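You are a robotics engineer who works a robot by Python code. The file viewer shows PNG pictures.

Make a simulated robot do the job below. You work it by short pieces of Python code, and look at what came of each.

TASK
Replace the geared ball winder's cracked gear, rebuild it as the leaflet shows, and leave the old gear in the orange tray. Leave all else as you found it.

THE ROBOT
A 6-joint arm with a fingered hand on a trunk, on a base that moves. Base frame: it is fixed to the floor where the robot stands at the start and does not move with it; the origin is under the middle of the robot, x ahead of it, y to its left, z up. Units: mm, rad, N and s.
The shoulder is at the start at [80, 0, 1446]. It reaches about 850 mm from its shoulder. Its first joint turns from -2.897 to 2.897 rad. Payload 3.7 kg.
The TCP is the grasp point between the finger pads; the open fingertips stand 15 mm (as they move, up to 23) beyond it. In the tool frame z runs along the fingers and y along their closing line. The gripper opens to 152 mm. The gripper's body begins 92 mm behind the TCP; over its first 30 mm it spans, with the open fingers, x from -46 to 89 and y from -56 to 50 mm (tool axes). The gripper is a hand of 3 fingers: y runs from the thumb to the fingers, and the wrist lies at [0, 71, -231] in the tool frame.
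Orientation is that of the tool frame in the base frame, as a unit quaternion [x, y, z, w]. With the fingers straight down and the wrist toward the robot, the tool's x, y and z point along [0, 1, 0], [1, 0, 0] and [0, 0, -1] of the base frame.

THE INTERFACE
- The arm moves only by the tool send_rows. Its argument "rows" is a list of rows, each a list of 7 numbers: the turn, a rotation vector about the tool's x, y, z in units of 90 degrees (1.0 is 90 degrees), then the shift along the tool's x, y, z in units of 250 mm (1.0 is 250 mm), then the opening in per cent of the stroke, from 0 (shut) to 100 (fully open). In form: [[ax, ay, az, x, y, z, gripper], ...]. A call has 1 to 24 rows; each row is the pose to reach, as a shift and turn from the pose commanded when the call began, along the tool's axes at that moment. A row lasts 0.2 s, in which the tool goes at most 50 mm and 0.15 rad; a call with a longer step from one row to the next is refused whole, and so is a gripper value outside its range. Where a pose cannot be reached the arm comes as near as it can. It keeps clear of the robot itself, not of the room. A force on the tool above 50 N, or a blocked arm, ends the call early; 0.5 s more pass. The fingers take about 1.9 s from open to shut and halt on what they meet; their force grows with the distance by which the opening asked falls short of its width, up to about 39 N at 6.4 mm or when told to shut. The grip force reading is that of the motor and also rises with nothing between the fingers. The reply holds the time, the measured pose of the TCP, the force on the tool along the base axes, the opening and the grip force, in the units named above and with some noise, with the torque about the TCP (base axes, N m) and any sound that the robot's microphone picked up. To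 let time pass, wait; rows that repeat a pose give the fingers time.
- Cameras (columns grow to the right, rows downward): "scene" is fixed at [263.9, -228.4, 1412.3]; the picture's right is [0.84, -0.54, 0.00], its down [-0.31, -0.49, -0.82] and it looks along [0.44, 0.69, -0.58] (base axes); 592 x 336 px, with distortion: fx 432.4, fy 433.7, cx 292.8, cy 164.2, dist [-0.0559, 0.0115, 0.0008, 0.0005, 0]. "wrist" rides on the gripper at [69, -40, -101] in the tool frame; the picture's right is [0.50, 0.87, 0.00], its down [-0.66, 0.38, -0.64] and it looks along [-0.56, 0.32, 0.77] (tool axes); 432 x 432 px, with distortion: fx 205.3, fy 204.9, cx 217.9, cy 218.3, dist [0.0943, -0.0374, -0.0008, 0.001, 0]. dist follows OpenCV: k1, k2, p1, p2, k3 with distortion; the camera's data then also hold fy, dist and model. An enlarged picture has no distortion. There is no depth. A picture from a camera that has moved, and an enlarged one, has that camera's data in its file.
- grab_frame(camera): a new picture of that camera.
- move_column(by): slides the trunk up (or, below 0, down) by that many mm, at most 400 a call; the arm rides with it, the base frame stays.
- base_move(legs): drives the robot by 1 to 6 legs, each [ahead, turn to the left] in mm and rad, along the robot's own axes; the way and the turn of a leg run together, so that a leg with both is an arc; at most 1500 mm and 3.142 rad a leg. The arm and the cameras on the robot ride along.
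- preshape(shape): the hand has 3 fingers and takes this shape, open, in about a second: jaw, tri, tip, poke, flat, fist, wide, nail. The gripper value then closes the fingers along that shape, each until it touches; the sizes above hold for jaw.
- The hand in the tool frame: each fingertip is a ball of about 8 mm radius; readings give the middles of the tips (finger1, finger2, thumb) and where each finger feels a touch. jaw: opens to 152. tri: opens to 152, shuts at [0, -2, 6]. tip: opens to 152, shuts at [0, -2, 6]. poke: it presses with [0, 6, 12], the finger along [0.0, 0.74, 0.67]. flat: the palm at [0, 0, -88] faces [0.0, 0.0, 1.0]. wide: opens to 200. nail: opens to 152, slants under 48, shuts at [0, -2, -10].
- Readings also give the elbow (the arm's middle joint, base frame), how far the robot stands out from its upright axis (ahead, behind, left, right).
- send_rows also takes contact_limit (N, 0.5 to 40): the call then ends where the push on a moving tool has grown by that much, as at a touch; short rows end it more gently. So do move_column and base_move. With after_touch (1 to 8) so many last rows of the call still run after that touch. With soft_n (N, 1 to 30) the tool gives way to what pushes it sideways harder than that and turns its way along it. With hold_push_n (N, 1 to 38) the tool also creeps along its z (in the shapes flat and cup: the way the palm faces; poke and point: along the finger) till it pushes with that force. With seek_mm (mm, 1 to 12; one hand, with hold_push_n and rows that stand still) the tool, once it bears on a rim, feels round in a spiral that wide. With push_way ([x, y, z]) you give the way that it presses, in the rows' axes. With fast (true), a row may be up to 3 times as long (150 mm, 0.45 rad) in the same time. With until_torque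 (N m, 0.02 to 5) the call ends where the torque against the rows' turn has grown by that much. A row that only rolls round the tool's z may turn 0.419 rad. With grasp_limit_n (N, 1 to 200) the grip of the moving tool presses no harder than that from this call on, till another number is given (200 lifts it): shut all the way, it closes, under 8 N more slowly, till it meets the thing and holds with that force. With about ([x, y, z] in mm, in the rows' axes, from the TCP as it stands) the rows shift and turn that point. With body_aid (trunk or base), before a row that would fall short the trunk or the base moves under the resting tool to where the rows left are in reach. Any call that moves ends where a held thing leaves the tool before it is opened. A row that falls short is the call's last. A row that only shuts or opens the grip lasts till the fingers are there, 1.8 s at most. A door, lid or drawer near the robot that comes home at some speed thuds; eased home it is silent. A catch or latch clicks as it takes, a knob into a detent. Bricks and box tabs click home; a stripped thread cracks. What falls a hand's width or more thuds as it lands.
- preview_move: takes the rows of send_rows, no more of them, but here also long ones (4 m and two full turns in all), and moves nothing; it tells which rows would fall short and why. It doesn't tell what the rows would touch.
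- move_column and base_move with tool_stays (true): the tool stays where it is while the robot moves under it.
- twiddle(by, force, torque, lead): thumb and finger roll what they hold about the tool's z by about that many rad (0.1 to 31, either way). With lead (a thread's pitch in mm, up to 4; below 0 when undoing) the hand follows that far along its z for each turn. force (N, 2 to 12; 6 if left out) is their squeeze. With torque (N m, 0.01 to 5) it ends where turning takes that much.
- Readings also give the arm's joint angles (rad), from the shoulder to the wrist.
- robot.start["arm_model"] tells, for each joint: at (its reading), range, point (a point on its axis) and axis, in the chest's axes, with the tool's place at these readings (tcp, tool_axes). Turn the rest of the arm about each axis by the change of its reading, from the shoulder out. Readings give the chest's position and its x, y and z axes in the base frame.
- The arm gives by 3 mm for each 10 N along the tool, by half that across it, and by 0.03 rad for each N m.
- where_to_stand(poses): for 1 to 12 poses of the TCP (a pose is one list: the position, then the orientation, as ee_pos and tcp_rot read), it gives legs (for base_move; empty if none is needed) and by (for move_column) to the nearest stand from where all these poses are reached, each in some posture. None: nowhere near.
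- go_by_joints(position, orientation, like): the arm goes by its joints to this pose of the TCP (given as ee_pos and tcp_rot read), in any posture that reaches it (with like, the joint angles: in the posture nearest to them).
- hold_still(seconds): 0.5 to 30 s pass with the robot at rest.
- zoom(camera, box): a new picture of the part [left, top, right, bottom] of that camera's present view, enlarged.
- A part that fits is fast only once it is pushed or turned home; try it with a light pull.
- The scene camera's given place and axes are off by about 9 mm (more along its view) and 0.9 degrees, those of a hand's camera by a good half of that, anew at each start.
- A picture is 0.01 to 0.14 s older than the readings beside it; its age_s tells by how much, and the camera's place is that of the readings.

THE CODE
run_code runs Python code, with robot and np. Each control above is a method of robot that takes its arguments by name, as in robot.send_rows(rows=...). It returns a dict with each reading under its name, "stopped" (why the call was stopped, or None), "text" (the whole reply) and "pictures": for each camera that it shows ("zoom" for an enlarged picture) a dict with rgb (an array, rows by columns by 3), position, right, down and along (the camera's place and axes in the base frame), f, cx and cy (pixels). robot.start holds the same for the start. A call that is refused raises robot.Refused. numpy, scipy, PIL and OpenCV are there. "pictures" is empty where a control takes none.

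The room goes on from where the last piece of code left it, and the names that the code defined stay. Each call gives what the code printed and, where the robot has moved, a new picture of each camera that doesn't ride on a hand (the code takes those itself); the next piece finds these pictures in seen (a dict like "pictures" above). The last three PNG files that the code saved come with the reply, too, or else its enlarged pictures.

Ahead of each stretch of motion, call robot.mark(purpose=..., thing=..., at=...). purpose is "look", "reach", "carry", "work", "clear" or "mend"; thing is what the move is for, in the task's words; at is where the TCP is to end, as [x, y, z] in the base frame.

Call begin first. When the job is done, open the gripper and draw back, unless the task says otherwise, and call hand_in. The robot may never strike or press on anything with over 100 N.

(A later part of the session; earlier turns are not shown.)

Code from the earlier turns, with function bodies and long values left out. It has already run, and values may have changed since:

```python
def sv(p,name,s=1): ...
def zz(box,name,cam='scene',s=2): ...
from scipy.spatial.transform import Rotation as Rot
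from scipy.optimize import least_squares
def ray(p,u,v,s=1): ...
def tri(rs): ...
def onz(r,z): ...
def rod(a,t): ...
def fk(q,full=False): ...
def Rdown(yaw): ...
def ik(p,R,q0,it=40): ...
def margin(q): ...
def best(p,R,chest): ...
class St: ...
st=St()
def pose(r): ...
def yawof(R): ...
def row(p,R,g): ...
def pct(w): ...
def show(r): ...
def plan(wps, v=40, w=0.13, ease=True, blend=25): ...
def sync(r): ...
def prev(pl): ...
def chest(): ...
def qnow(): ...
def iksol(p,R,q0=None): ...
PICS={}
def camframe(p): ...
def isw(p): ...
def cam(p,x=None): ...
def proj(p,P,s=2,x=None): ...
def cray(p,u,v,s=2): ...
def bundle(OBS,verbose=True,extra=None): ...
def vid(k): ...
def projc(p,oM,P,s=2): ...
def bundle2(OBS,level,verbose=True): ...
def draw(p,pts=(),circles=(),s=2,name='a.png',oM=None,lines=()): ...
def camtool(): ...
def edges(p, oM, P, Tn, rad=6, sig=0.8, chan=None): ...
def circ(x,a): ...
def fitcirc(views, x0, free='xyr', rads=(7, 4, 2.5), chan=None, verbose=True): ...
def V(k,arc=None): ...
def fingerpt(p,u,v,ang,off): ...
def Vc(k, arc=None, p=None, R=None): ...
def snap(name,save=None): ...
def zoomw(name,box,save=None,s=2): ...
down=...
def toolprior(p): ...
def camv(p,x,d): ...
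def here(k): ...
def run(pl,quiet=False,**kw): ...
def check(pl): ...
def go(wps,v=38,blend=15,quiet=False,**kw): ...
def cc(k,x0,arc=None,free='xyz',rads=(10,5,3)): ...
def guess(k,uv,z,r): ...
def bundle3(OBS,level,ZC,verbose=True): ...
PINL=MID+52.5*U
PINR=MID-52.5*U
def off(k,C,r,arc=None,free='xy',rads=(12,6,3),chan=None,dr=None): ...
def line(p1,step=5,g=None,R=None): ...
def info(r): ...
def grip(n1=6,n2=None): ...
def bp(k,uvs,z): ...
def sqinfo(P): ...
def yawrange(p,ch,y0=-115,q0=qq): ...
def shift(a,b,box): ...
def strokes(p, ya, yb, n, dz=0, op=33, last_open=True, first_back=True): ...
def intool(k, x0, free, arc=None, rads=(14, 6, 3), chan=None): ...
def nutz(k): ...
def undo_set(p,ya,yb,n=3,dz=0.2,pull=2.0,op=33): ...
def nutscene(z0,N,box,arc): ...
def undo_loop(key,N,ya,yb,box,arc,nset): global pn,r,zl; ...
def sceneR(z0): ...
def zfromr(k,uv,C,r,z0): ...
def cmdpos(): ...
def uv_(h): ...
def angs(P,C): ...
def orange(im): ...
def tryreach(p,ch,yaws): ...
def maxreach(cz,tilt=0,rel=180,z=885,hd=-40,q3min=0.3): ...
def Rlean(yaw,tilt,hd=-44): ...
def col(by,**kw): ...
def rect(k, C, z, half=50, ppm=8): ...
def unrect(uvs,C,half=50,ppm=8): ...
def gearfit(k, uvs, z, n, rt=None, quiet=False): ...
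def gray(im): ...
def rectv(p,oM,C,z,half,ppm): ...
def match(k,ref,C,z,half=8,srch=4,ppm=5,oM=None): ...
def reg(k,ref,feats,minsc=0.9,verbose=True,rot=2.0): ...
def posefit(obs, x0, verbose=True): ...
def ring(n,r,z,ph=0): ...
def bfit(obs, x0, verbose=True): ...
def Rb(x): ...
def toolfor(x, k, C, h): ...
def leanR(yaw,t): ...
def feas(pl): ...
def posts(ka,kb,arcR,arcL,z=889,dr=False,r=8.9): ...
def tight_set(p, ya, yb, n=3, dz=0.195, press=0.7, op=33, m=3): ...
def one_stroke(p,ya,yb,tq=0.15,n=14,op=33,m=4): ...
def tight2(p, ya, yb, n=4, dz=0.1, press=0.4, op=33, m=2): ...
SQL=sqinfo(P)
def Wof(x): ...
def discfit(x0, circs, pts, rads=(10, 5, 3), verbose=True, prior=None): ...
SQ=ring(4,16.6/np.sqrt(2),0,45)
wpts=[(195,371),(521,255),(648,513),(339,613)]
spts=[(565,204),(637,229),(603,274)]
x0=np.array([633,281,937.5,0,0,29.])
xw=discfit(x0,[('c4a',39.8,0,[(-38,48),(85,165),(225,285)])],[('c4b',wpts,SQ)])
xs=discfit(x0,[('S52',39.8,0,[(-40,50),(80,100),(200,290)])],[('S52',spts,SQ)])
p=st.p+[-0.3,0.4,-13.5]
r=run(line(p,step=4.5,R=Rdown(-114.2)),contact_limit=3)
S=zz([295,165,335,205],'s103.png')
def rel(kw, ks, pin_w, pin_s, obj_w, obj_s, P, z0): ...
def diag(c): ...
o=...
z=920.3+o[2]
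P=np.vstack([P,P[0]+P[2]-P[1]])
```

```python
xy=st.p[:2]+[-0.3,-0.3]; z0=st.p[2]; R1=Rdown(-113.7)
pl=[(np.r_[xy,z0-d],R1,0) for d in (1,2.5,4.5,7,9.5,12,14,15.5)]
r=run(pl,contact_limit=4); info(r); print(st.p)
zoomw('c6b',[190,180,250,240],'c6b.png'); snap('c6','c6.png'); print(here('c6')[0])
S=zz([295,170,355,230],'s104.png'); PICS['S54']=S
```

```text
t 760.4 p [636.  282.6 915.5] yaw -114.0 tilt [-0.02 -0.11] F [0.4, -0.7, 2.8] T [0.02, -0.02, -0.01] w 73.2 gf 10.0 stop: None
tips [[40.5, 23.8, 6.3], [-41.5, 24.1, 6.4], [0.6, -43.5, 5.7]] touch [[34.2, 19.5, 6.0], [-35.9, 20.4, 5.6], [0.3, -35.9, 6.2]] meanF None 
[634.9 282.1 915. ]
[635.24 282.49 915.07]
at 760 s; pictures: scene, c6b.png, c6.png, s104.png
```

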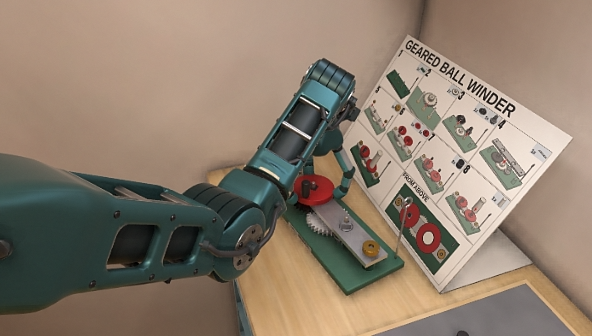

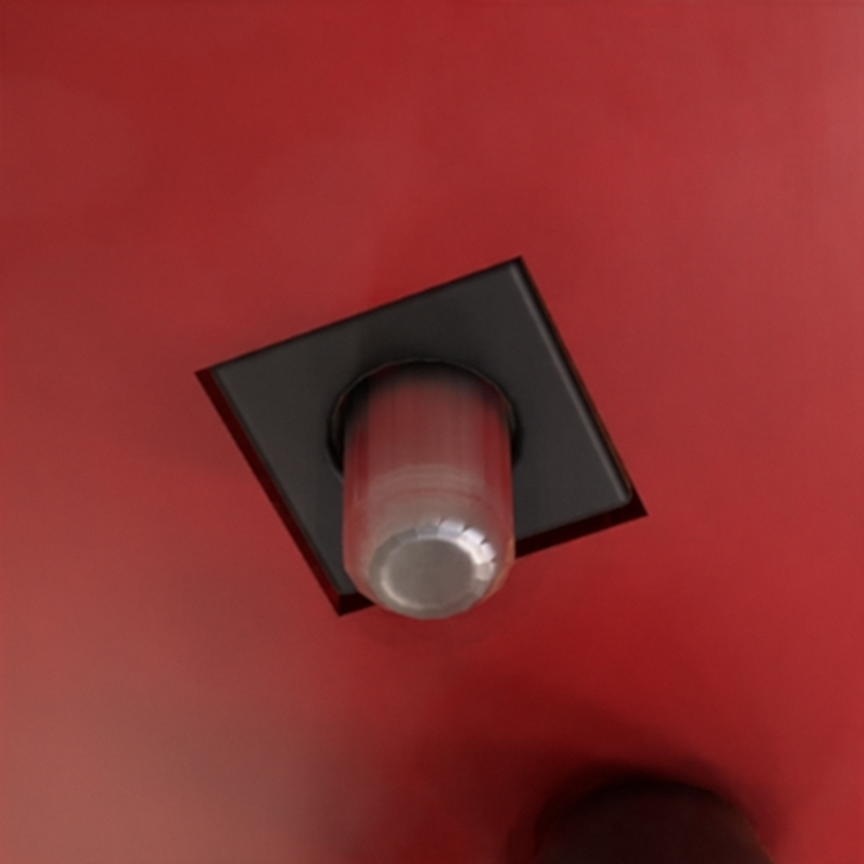

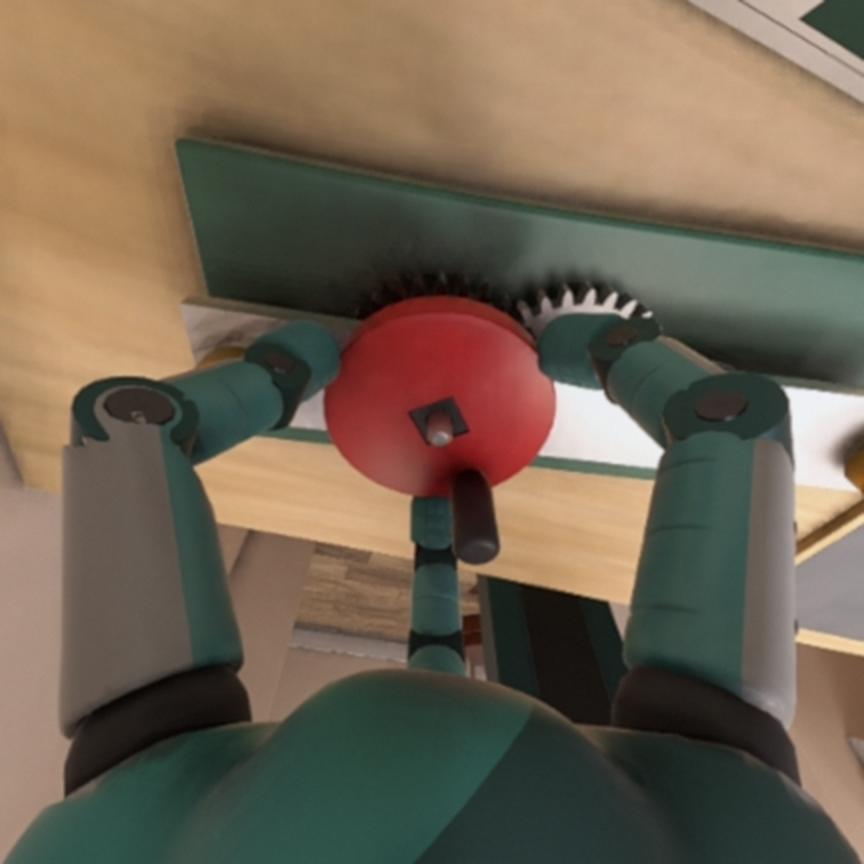

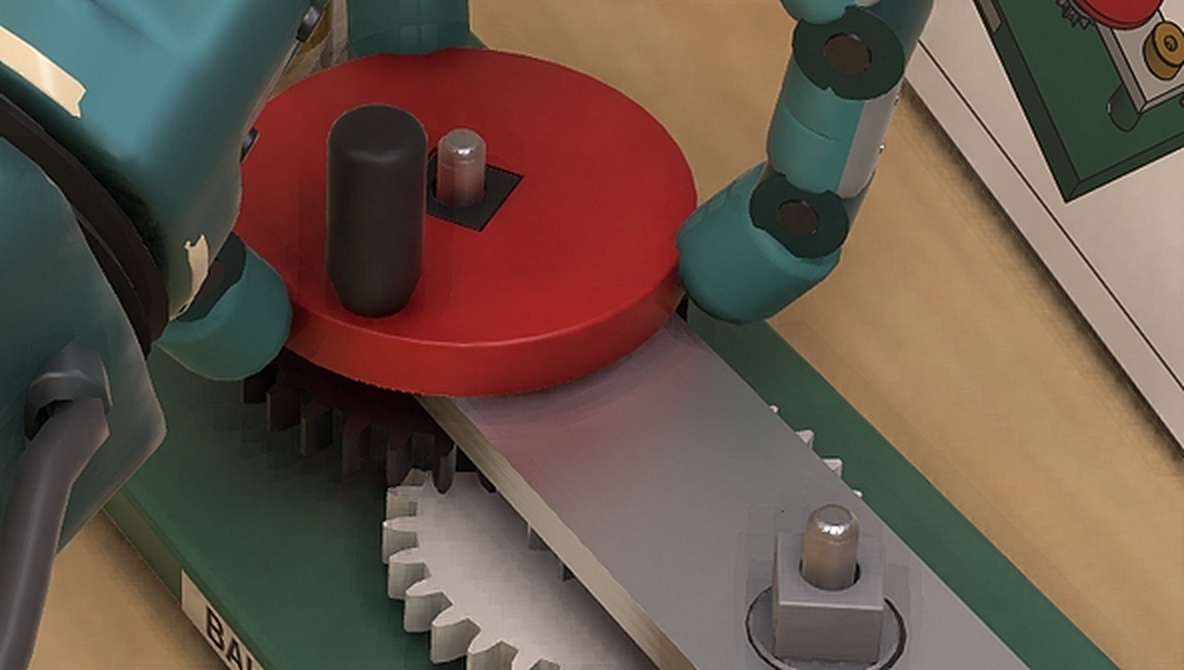

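```python
C=st.p+[-2.1,-1.3,0]; pl=[]
for a in (-7,-14.5,-22):
    Rz=Rot.from_rotvec([0,0,np.radians(a)]).as_matrix(); pl.append((C+Rz@(st.p-C)+[0,0,0.6],Rz@st.R,0))
print(feas(pl),iksol(pl[-1][0],pl[-1][1]))
assert min(feas(pl))>0.03
robot.mark(purpose='work',thing='crank wheel',at=pl[-1][0].round(1).tolist())
r=run(check(pl),until_torque=0.3); info(r)
snap('c7','c7.png'); 
S=zz([295,170,355,230],'s105.png'); PICS['S55']=S
S=zz([327,200,367,240]  ,'s106.png'); PICS['S56']=S
```

```text
[0.39, 0.26, 0.12] (array([-0.49,  0.68,  0.  ,  1.34,  0.19, -1.34,  2.88]), True)
t 761.5 p [636.9 280.3 916. ] yaw -135.8 tilt [-0.11  0.04] F [1.5, -0.6, 1.3] T [0.0, -0.06, 0.02] w 73.2 gf 9.7 stop: None
tips [[40.5, 23.8, 6.3], [-41.5, 24.1, 6.4], [0.6, -43.5, 5.7]] touch [[35.3, 20.4, 5.9], [-36.2, 20.8, 5.7], [-0.4, -37.0, 6.0]] meanF None
at 761 s; pictures: scene, c7.png, s105.png, s106.png
```

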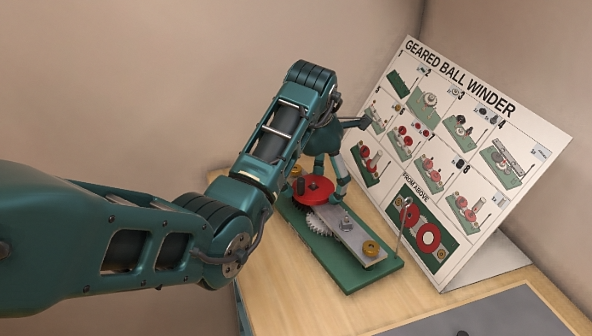

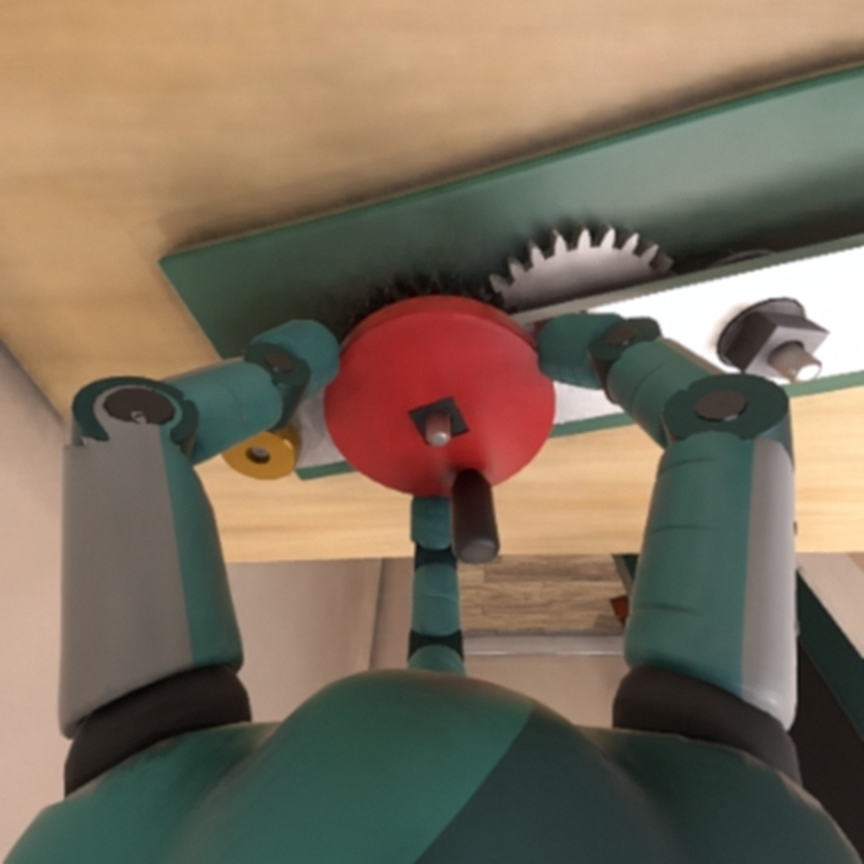

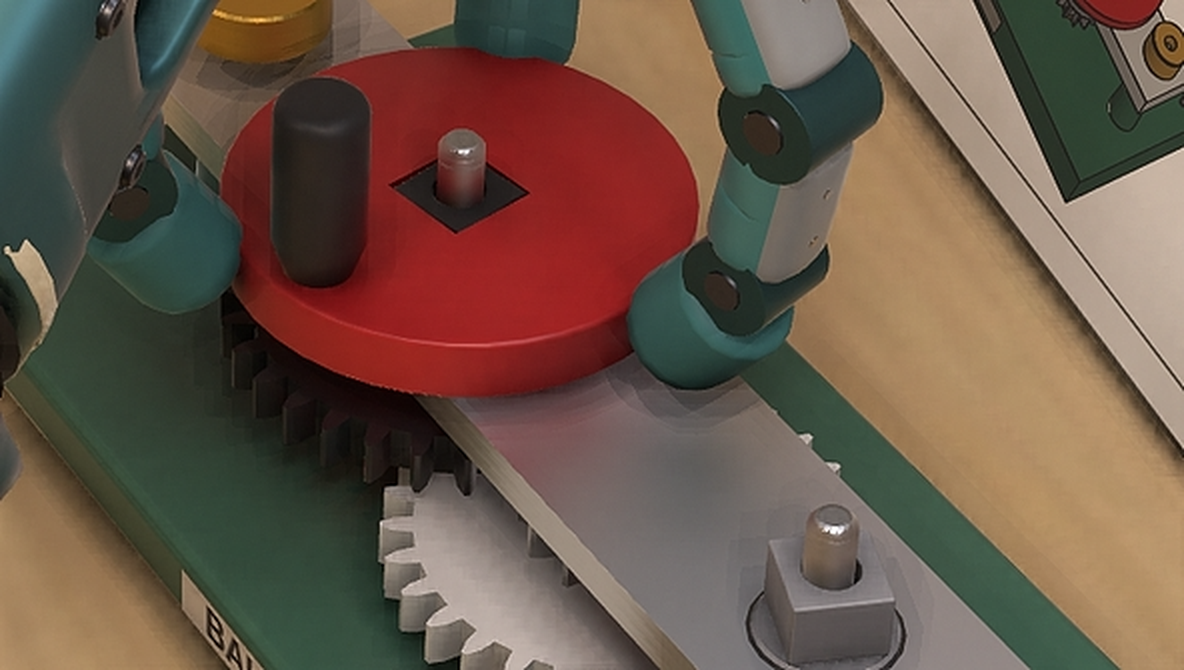

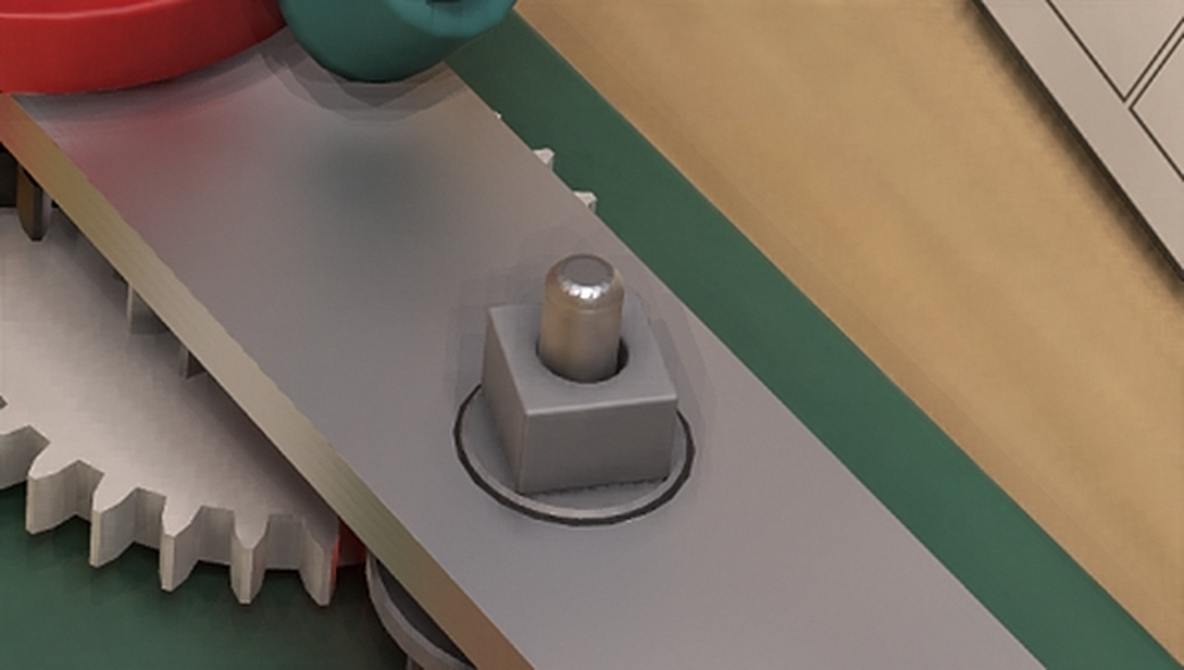

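```python
PL=np.array([546.5,-233.])
robot.mark(purpose='clear',thing='crank wheel',at=[636,280,966])
r=run([(st.p,st.R,pct(92))],quiet=True)
r=go([(np.r_[st.p[:2],968],-132,None)],v=25,quiet=True)
snap('c8','c8.png')
robot.mark(purpose='reach',thing='platter',at=[*PL,878.5])
wps=[([600,190,968],-128,pct(75)),([578,60,955],-134,pct(60)),([556,-170,925],-139,pct(48)),(np.r_[PL,912],-139,pct(45)),(np.r_[PL,897],-139,pct(45))]
pl=plan(wps,v=38,blend=10); m=feas(pl); print(len(pl),m); assert min(m)>0.03
r=run(check(pl)); info(r)
zoomw('q1a',[130,100,310,280],'q1a.png'); zoomw('q1b',[185,155,255,225],'q1b.png'); print(here('q1a')[0])
S=zz([327,200,367,240]  ,'s107.png'); PICS['S57']=S
```

```text
16 [0.18, 0.22, 0.27, 0.26, 0.22, 0.19, 0.17, 0.15, 0.14, 0.12, 0.11, 0.11, 0.11, 0.11, 0.12, 0.15]
t 767.7 p [ 545.2 -233.7  897.1] yaw -138.8 tilt [ 0.06 -0.15] F [-0.7, 0.0, 0.6] T [0.0, -0.04, 0.01] w 42.9 gf 0.2 stop: None
tips [[25.8, 15.1, 7.2], [-27.6, 15.1, 6.6], [-0.2, -30.7, 6.1]] touch None meanF None 
[ 545.42 -233.76  897.55]
at 768 s; pictures: scene, q1a.png, q1b.png, s107.png
```

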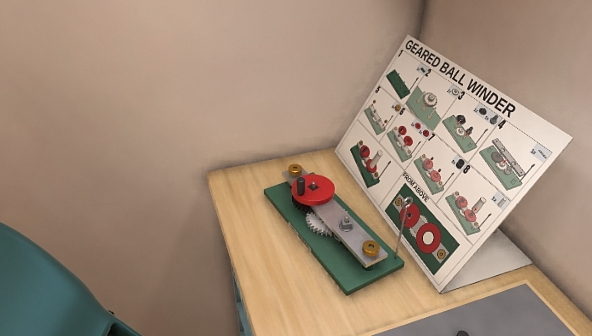

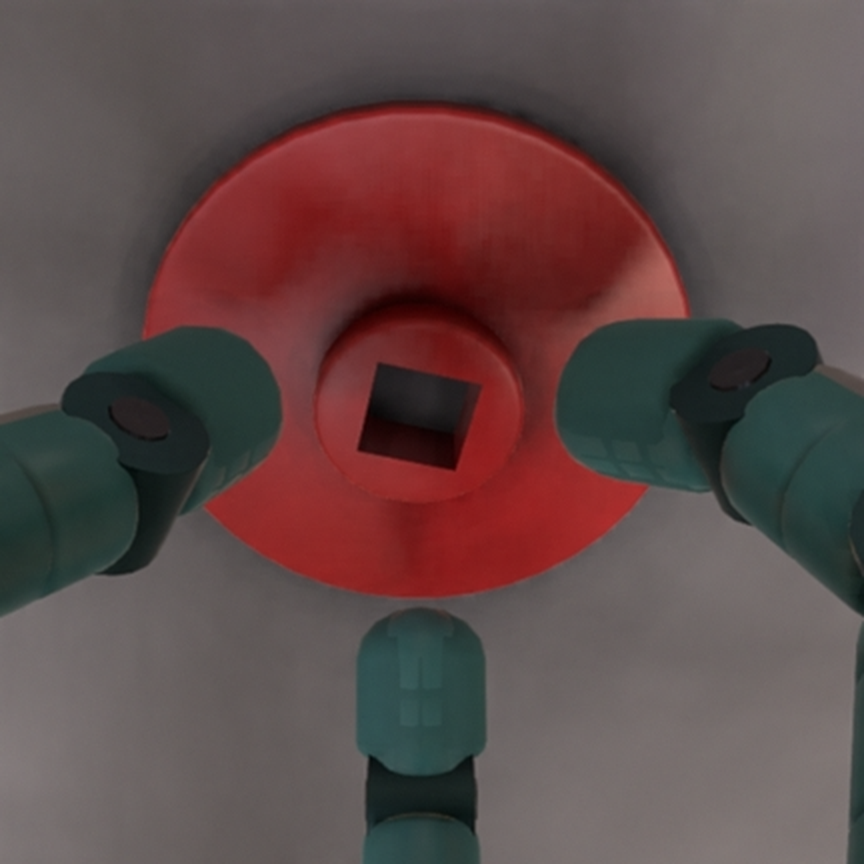

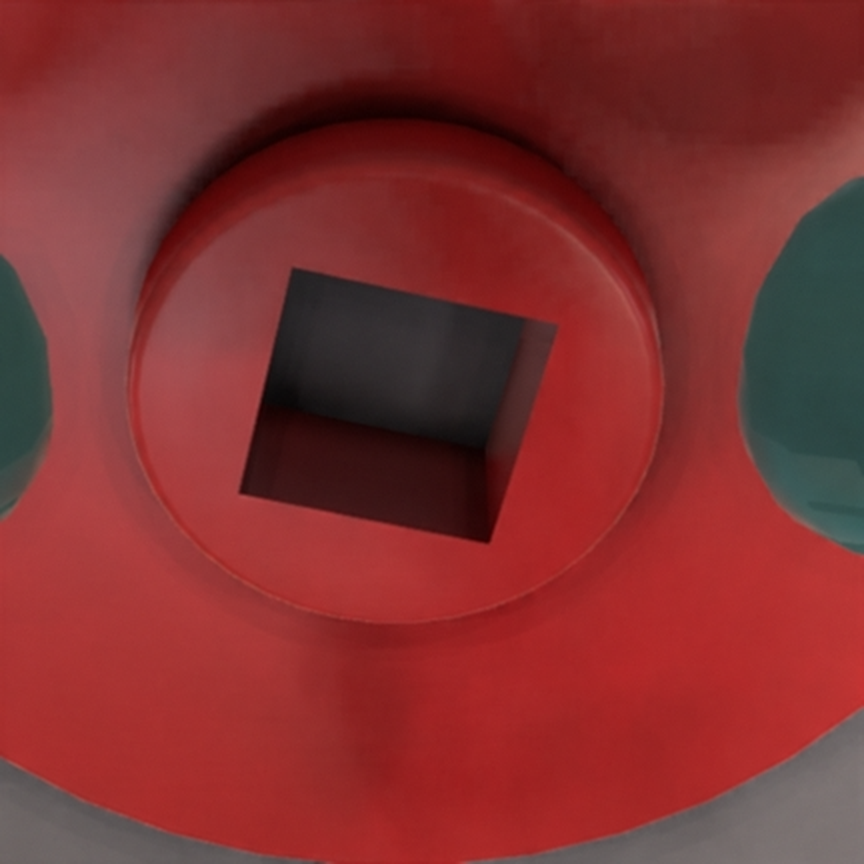

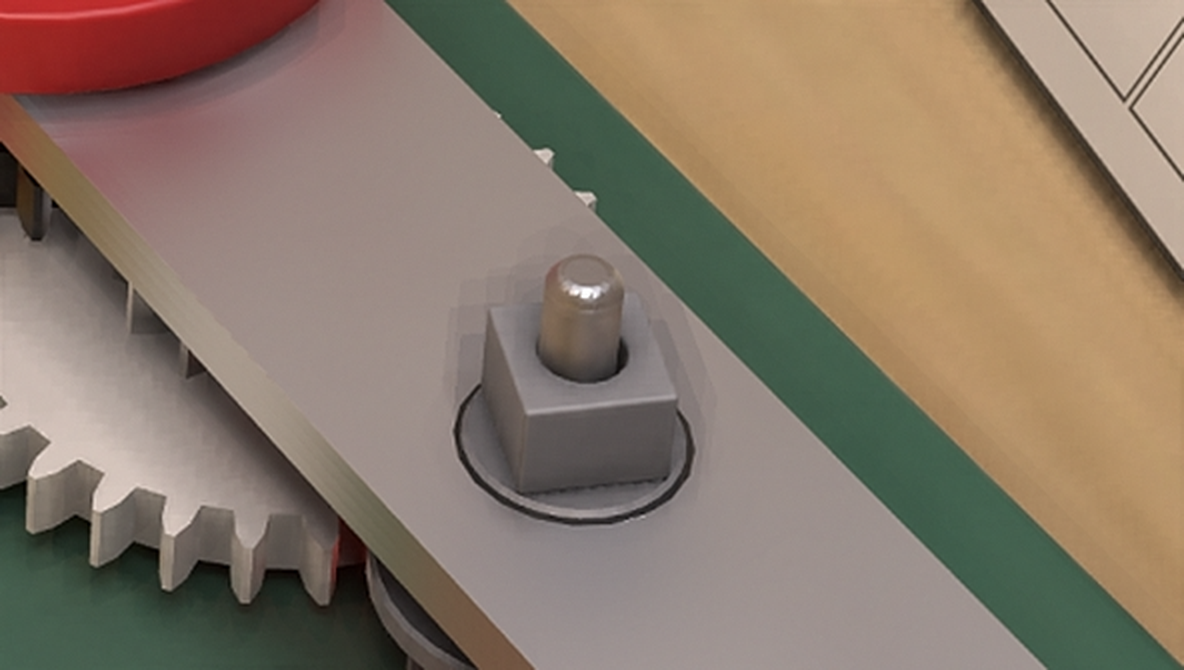

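```python
P=bp('S57',[(489,309),(526,414),(679,398)],910); P=np.vstack([P,P[0]+P[2]-P[1]]); SQR=sqinfo(P); print('pinion',SQR)
s=sqinfo(bp('q1b',[(293,267),(558,324),(490,544),(239,493)],868)); print('platter',s)
d=s[0][:2]-here('q1b')[0][:2]; print(d)
xy=st.p[:2]+d
r=run(line(np.r_[xy,885],step=6),quiet=True)
r=down(877.5,step=2.5,limit=2.5); info(r); print(st.p)
zoomw('q2b',[185,165,255,235],'q2b.png'); print(here('q2b')[0])
```

```text
pinion (array([628.49, 175.18, 910.  ]), np.float64(-23.94978739079639), array([15.72, 15.44, 15.72, 15.44]))
platter (array([ 546.3 , -233.57,  868.  ]), np.float64(-32.663135500285534), array([16.76, 16.68, 16.81, 16.81]))
[0.88 0.2 ]
t 770.1 p [ 545.7 -232.8  880.2] yaw -138.8 tilt [ 0.01 -0.26] F [0.8, -0.1, -0.1] T [0.01, 0.02, 0.03] w 43.2 gf 0.1 stop: stopped in row 3: the force on the tool changed by as much as was asked; the commanded pose now lies on the row's line, as far along as the tool got
tips [[25.8, 15.1, 7.2], [-27.0, 15.1, 6.1], [-0.2, -30.7, 6.1]] touch None meanF None 
[ 547.38 -232.8   880.2 ]
[ 545.07 -232.96  879.62]
at 770 s; pictures: scene, q2b.png
```

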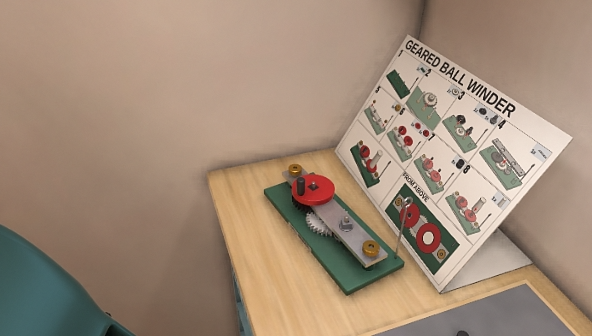

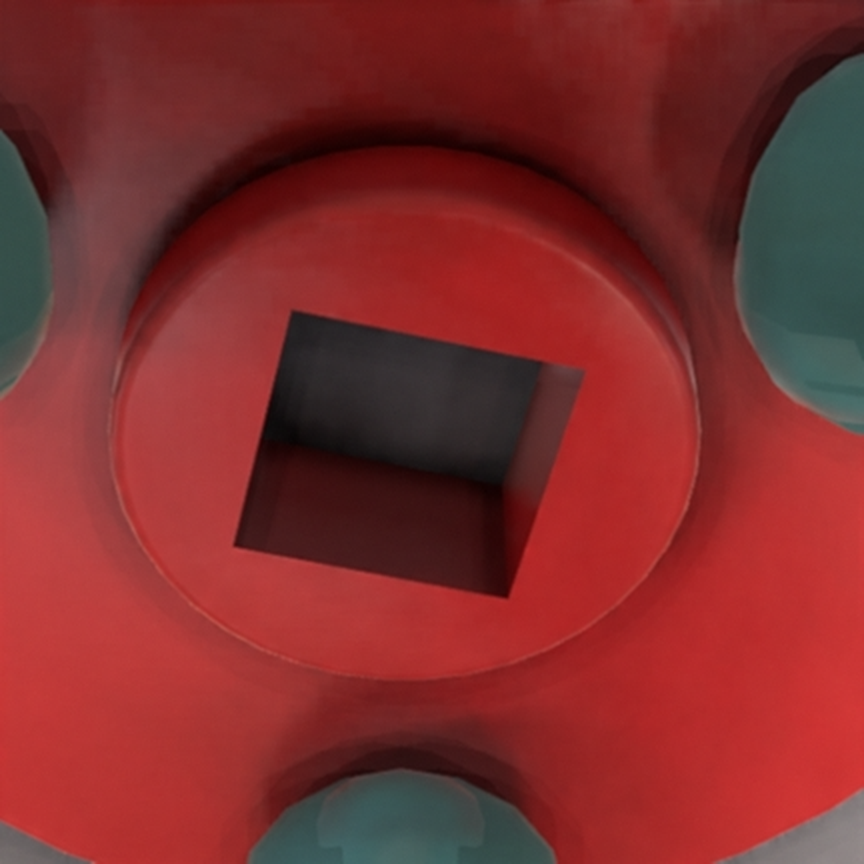

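```python
p=st.p+[0.4,-0.4,-0.9]
r=run([(p,st.R,st.g),(p,st.R,0),(p,st.R,0)],grasp_limit_n=6); info(r)
r=run([(p,st.R,0)]*2,grasp_limit_n=14); info(r)
zoomw('q3a',[130,100,310,280],'q3a.png'); print(here('q3a')[0])
```

```text
t 771.2 p [ 545.8 -232.8  880.1] yaw -138.8 tilt [ 0.16 -0.2 ] F [0.9, 0.3, 2.5] T [-0.01, -0.03, -0.03] w 27.3 gf 5.3 stop: None
tips [[20.1, 12.3, 6.6], [-19.2, 11.3, 5.6], [-0.2, -22.2, 7.2]] touch [[15.9, 8.9, 10.4], [-13.4, 8.0, 8.6], [1.4, -16.9, 8.7]] meanF [0.45, 0.25, 2.56] 
t 771.7 p [ 545.9 -232.7  880.6] yaw -138.8 tilt [ 0.16 -0.2 ] F [0.2, 0.6, 4.2] T [0.0, 0.01, 0.01] w 27.0 gf 4.8 stop: None
tips [[20.5, 11.8, 6.2], [-18.3, 10.3, 5.3], [0.2, -21.4, 6.6]] touch [[16.4, 8.4, 9.6], [-14.0, 8.9, 10.6], [1.1, -16.9, 10.2]] meanF [0.6, 0.39, 4.01] 
[ 545.34 -232.41  880.1 ]
at 772 s; pictures: scene, q3a.png
```

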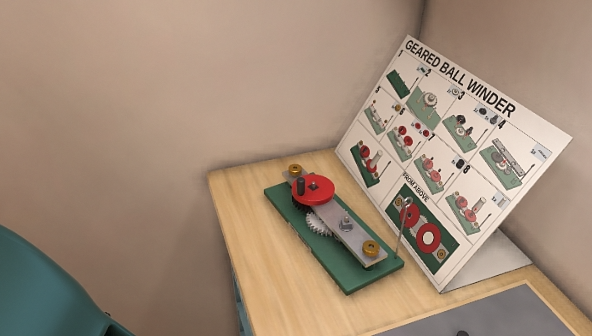

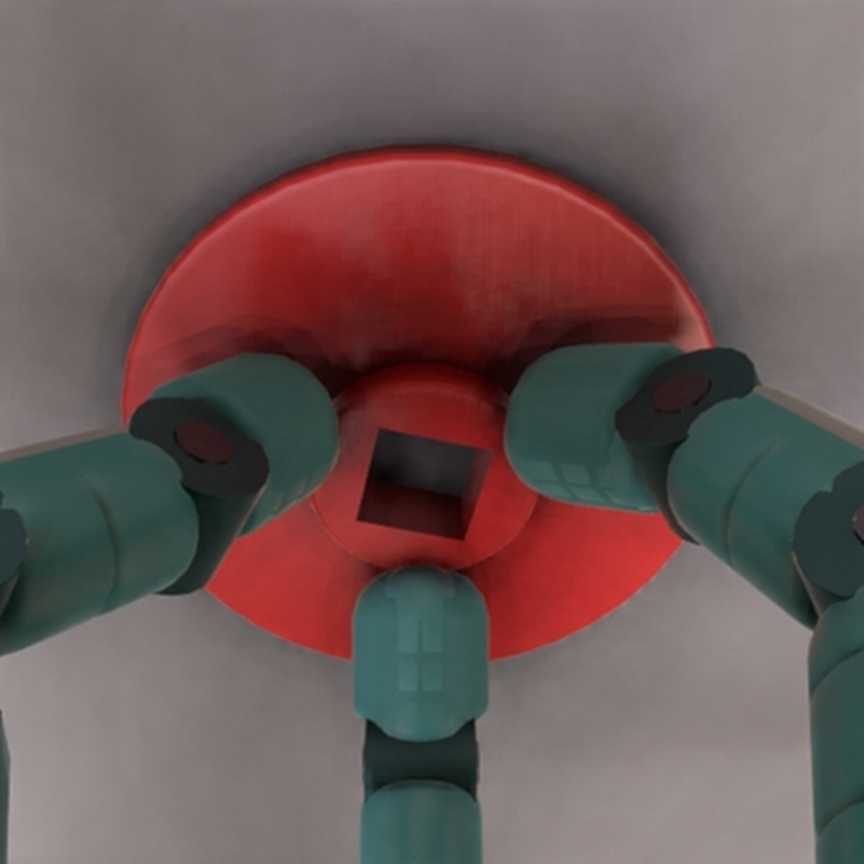

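```python
robot.mark(purpose='carry',thing='platter',at=[*PINR[:2],923])
r=run([(st.p+[0,0,z],st.R,0) for z in (1.5,3,5,8,11,14,14)],grasp_limit_n=14); info(r)
zoomw('q4a',[130,100,310,280],'q4a.png'); print(here('q4a')[0])
sv(PICS['m7a'],'a.png',2)
```

```text
t 773.4 p [ 547.1 -232.7  891.9] yaw -138.8 tilt [ 0.06 -0.15] F [-0.1, 0.0, 0.3] T [0.0, 0.02, -0.02] w 24.4 gf 14.2 stop: None
tips [[16.1, 9.1, 5.0], [-16.1, 9.0, 5.2], [-0.3, -16.8, 3.3]] touch [[15.1, 9.0, 13.7], [-14.7, 8.0, 13.4], [0.0, -18.5, 14.3]] meanF None 
[ 546.79 -233.37  891.56]
at 773 s; pictures: scene, q4a.png, a.png
```

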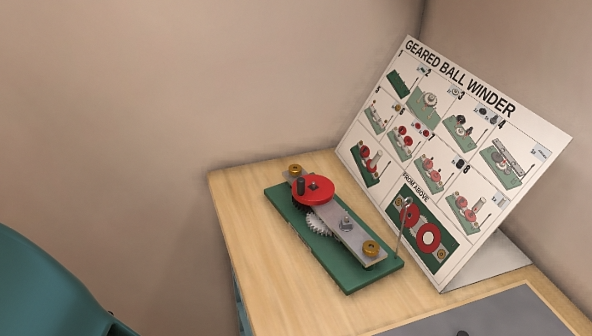

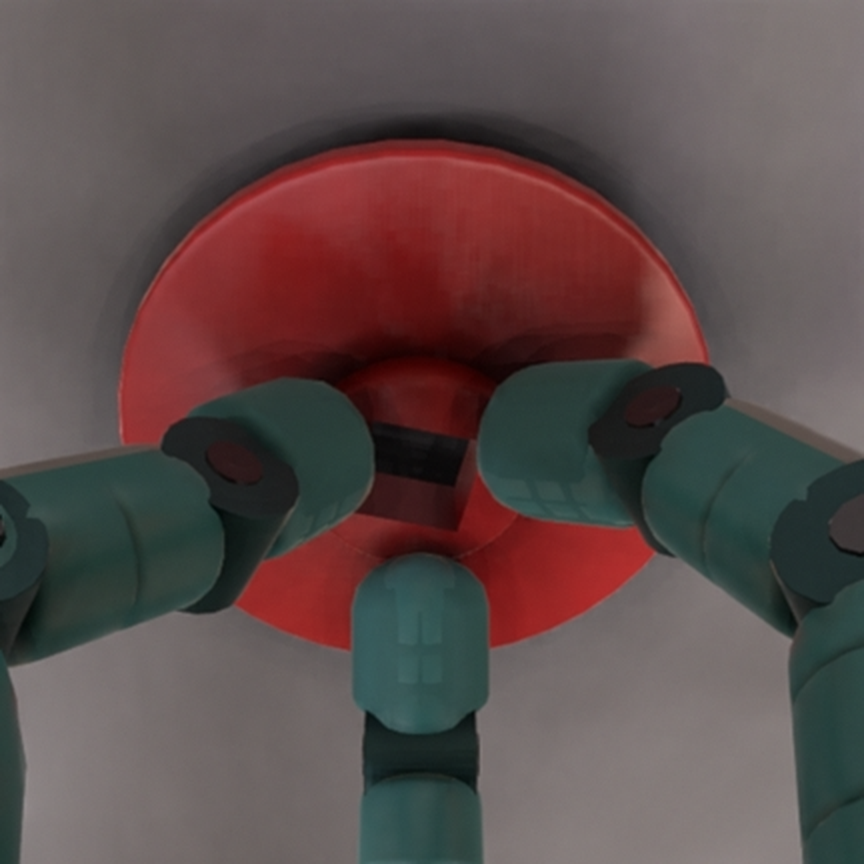

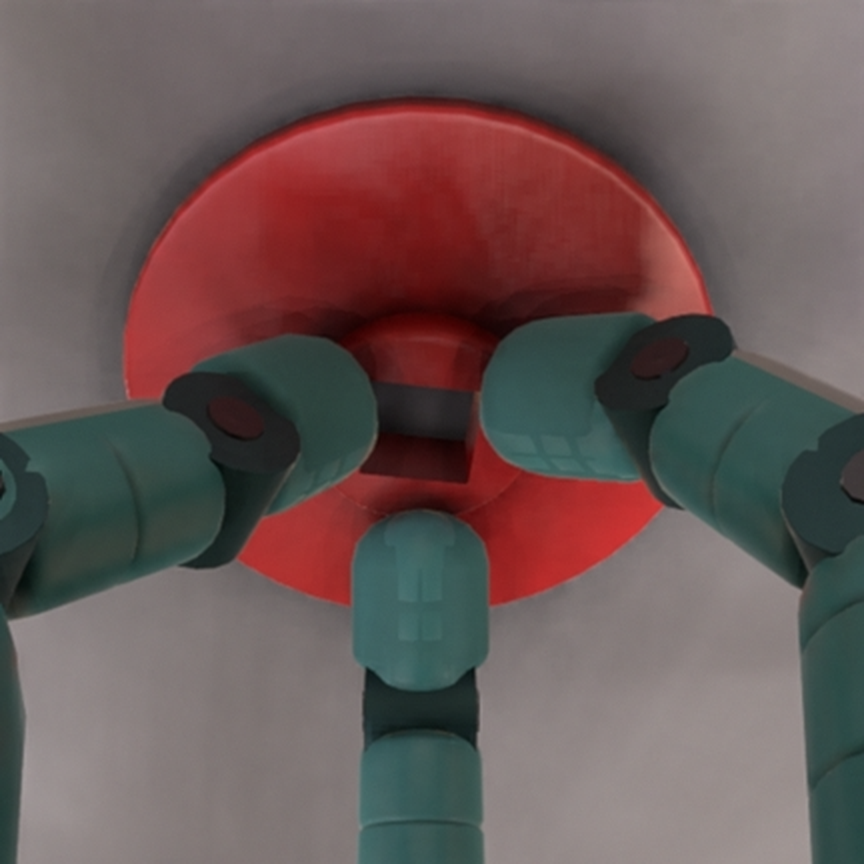

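```python
print(intool('q4a',[0,0,-22,44.7],'xyz',arc=[(-20,80),(170,190),(230,250)],rads=(10,5,3)))
wps=[([549,-222,912],None,None),([574,-20,950],-137,None),([586,125,958],-132,None),([624,172,959],-130.3,None),(np.r_[PINR[:2]+[0.8,0.3],953],-130.3,None)]
pl=plan(wps,v=28,blend=10); m=feas(pl); print(len(pl),m); assert min(m)>0.03
r=run(check(pl)); info(r)
zoomw('q5a',[130,100,310,280],'q5a.png'); zoomw('q5b',[185,165,255,235],'q5b.png'); snap('q5'); print(here('q5')[0])
S=zz([312,180,382,250],'s108.png'); PICS['S58']=S
```

```text
[  1.35   1.58 -19.77  44.7 ]
17 [0.13, 0.11, 0.11, 0.11, 0.11, 0.12, 0.12, 0.13, 0.14, 0.15, 0.17, 0.19, 0.21, 0.23, 0.28, 0.31, 0.31]
t 777.3 p [627.9 177.3 950.9] yaw -130.9 tilt [-0.13  0.29] F [1.3, -0.4, -0.3] T [0.01, 0.0, -0.03] w 24.4 gf 14.5 stop: None
tips [[16.1, 9.1, 5.0], [-16.1, 9.0, 5.2], [-0.3, -16.8, 3.3]] touch [[15.0, 8.0, 14.1], [-14.0, 8.5, 13.4], [-0.1, -17.3, 14.9]] meanF None 
[627.42 177.63 950.59]
at 777 s; pictures: scene, q5a.png, q5b.png, s108.png
```

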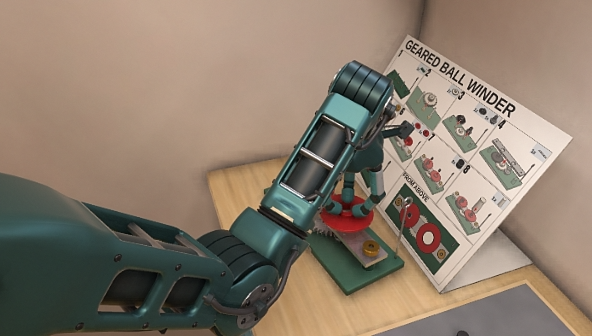

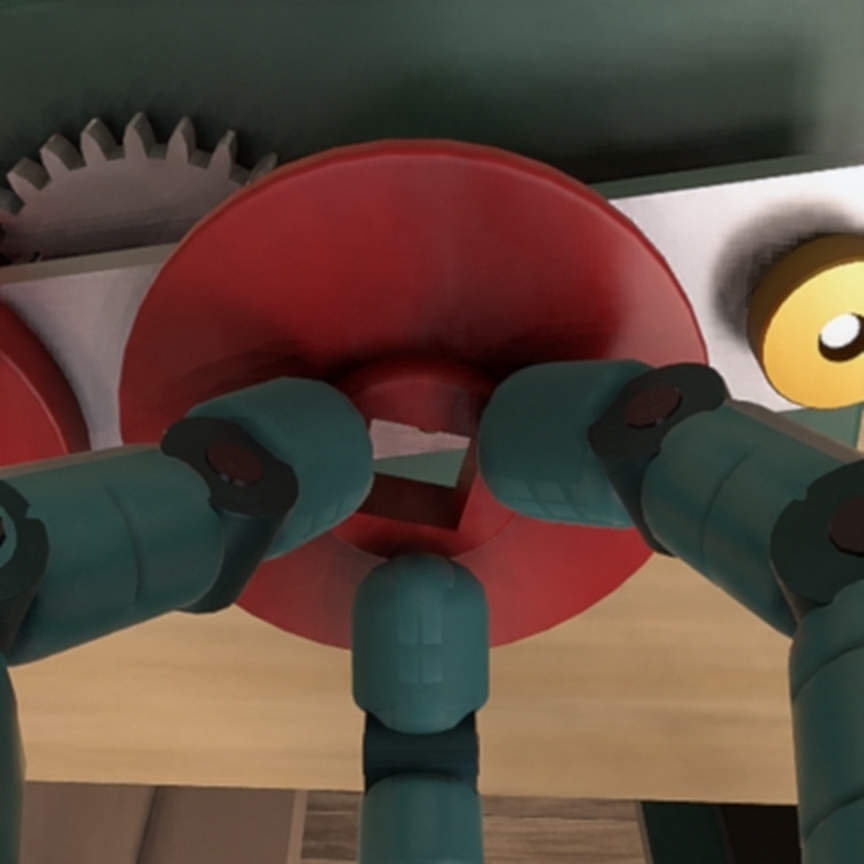

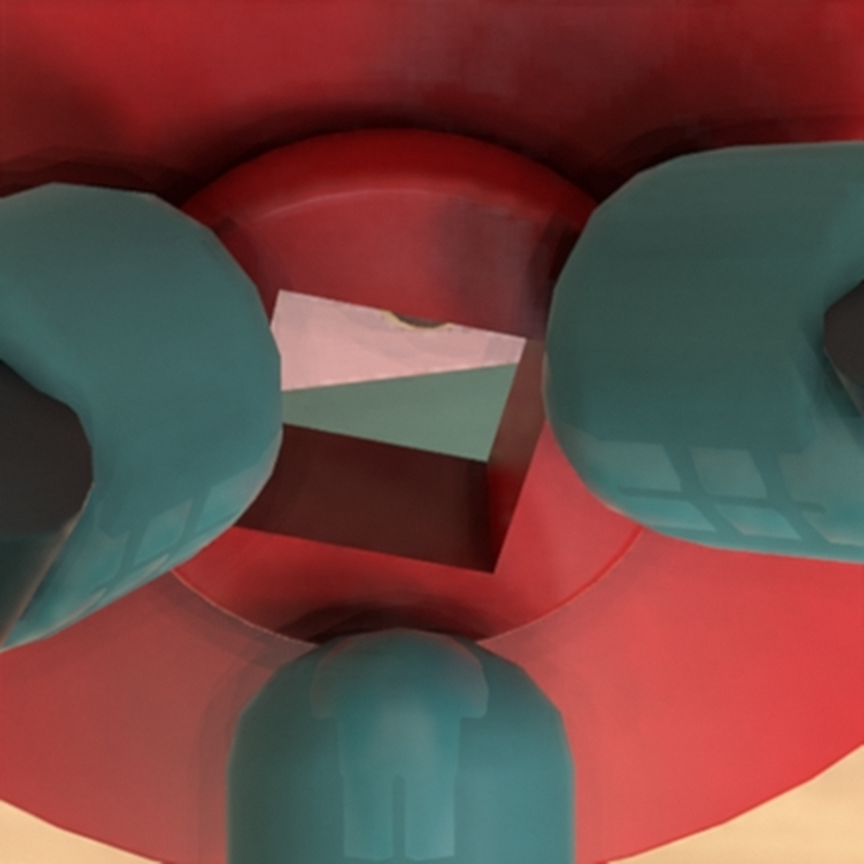

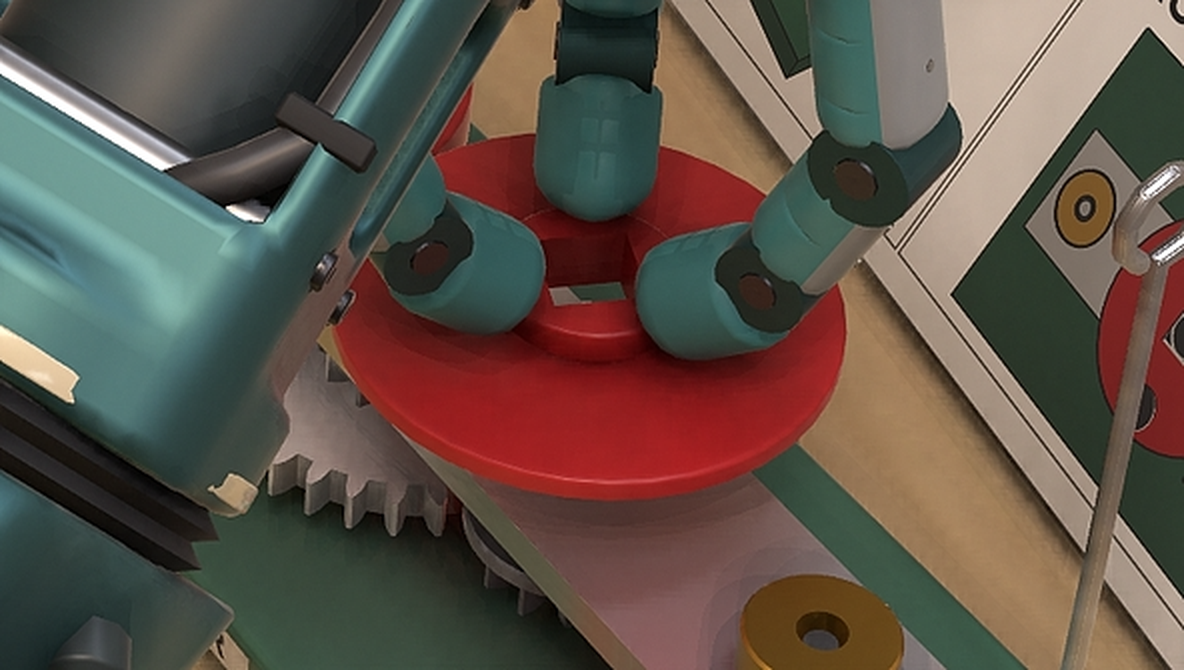

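```python
SQ8=ring(4,16.75/np.sqrt(2),8,45)
x0=np.array([628,177,928.5,0,0,-24.])
xw=discfit(x0,[('q5a',44.8,0,[(-65,45),(85,95),(120,150),(190,220)])],[('q5b',[(280,290),(495,573)],SQ8)])
xs=discfit(x0,[('S58',44.8,0,[(-90,-20),(12,30),(70,85),(150,290)])],[('S58',[(553,305),(628,233)],SQ8)],prior=lambda y:np.array([(y[2]-xw[2])*5]))
draw(PICS['S58'],lines=[Wof(xs)(ring(61,44.8,0)),Wof(xs)(np.vstack([SQ8,SQ8[:1]]))],name='a.png'); draw(PICS['q5a'],lines=[Wof(xw)(ring(61,44.8,0)),Wof(xw)(np.vstack([SQ8,SQ8[:1]]))],oM=V('q5a')[1],name='b.png')
```

```text
disc [628.91 178.19 929.68   1.23   1.06 -24.56] med 0.22
disc [627.71 176.52 929.71   2.67  -1.74 -26.04] med 0.32
at 777 s; pictures: a.png, b.png
```

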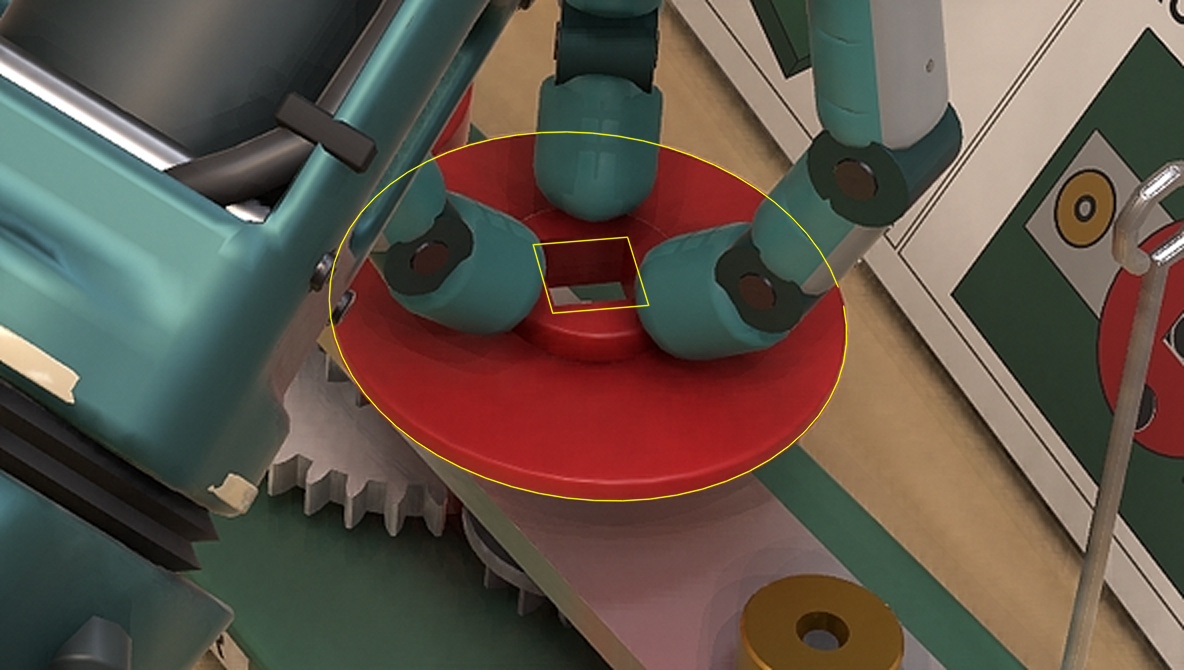

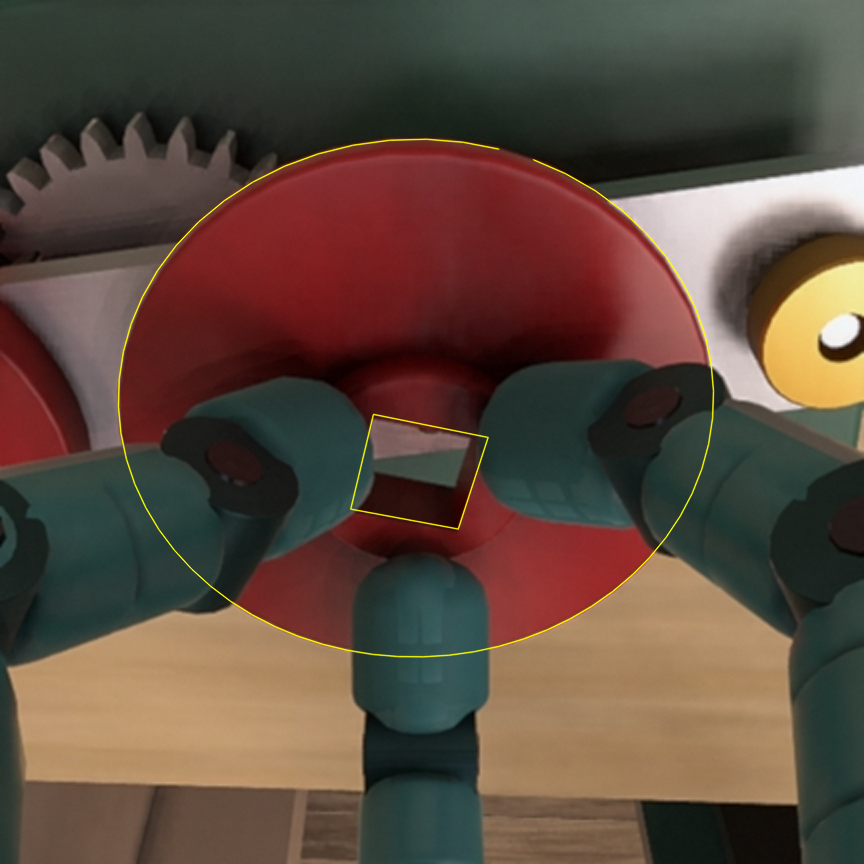

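```python
x0=np.array([628,177,928.5,0,0,-24.])
xw=discfit(x0,[('q5a',44.9,-3.8,[(-55,35)]),('q5a',44.7,-0.3,[(80,95),(120,150),(190,220)])],[('q5b',[(280,290),(495,573)],SQ8)],rads=(8,4,3))
xs=discfit(x0,[('S58',44.7,-0.3,[(-55,-20),(12,30),(70,85)]),('S58',44.9,-3.8,[(165,280)])],[('S58',[(553,305),(628,233)],SQ8)],prior=lambda y:np.array([(y[2]-xw[2])*5]),rads=(8,4,3))
draw(PICS['q5a'],lines=[Wof(xw)(ring(61,44.7,0)),Wof(xw)(ring(61,44.9,-3.8)),Wof(xw)(np.vstack([SQ8,SQ8[:1]]))],oM=V('q5a')[1],name='b.png')
```

```text
disc [627.79 178.44 929.08   1.17   0.85 -24.15] med 0.1
disc [629.75 178.73 929.1    0.94  -0.34 -26.41] med 0.12
at 777 s; pictures: b.png
```

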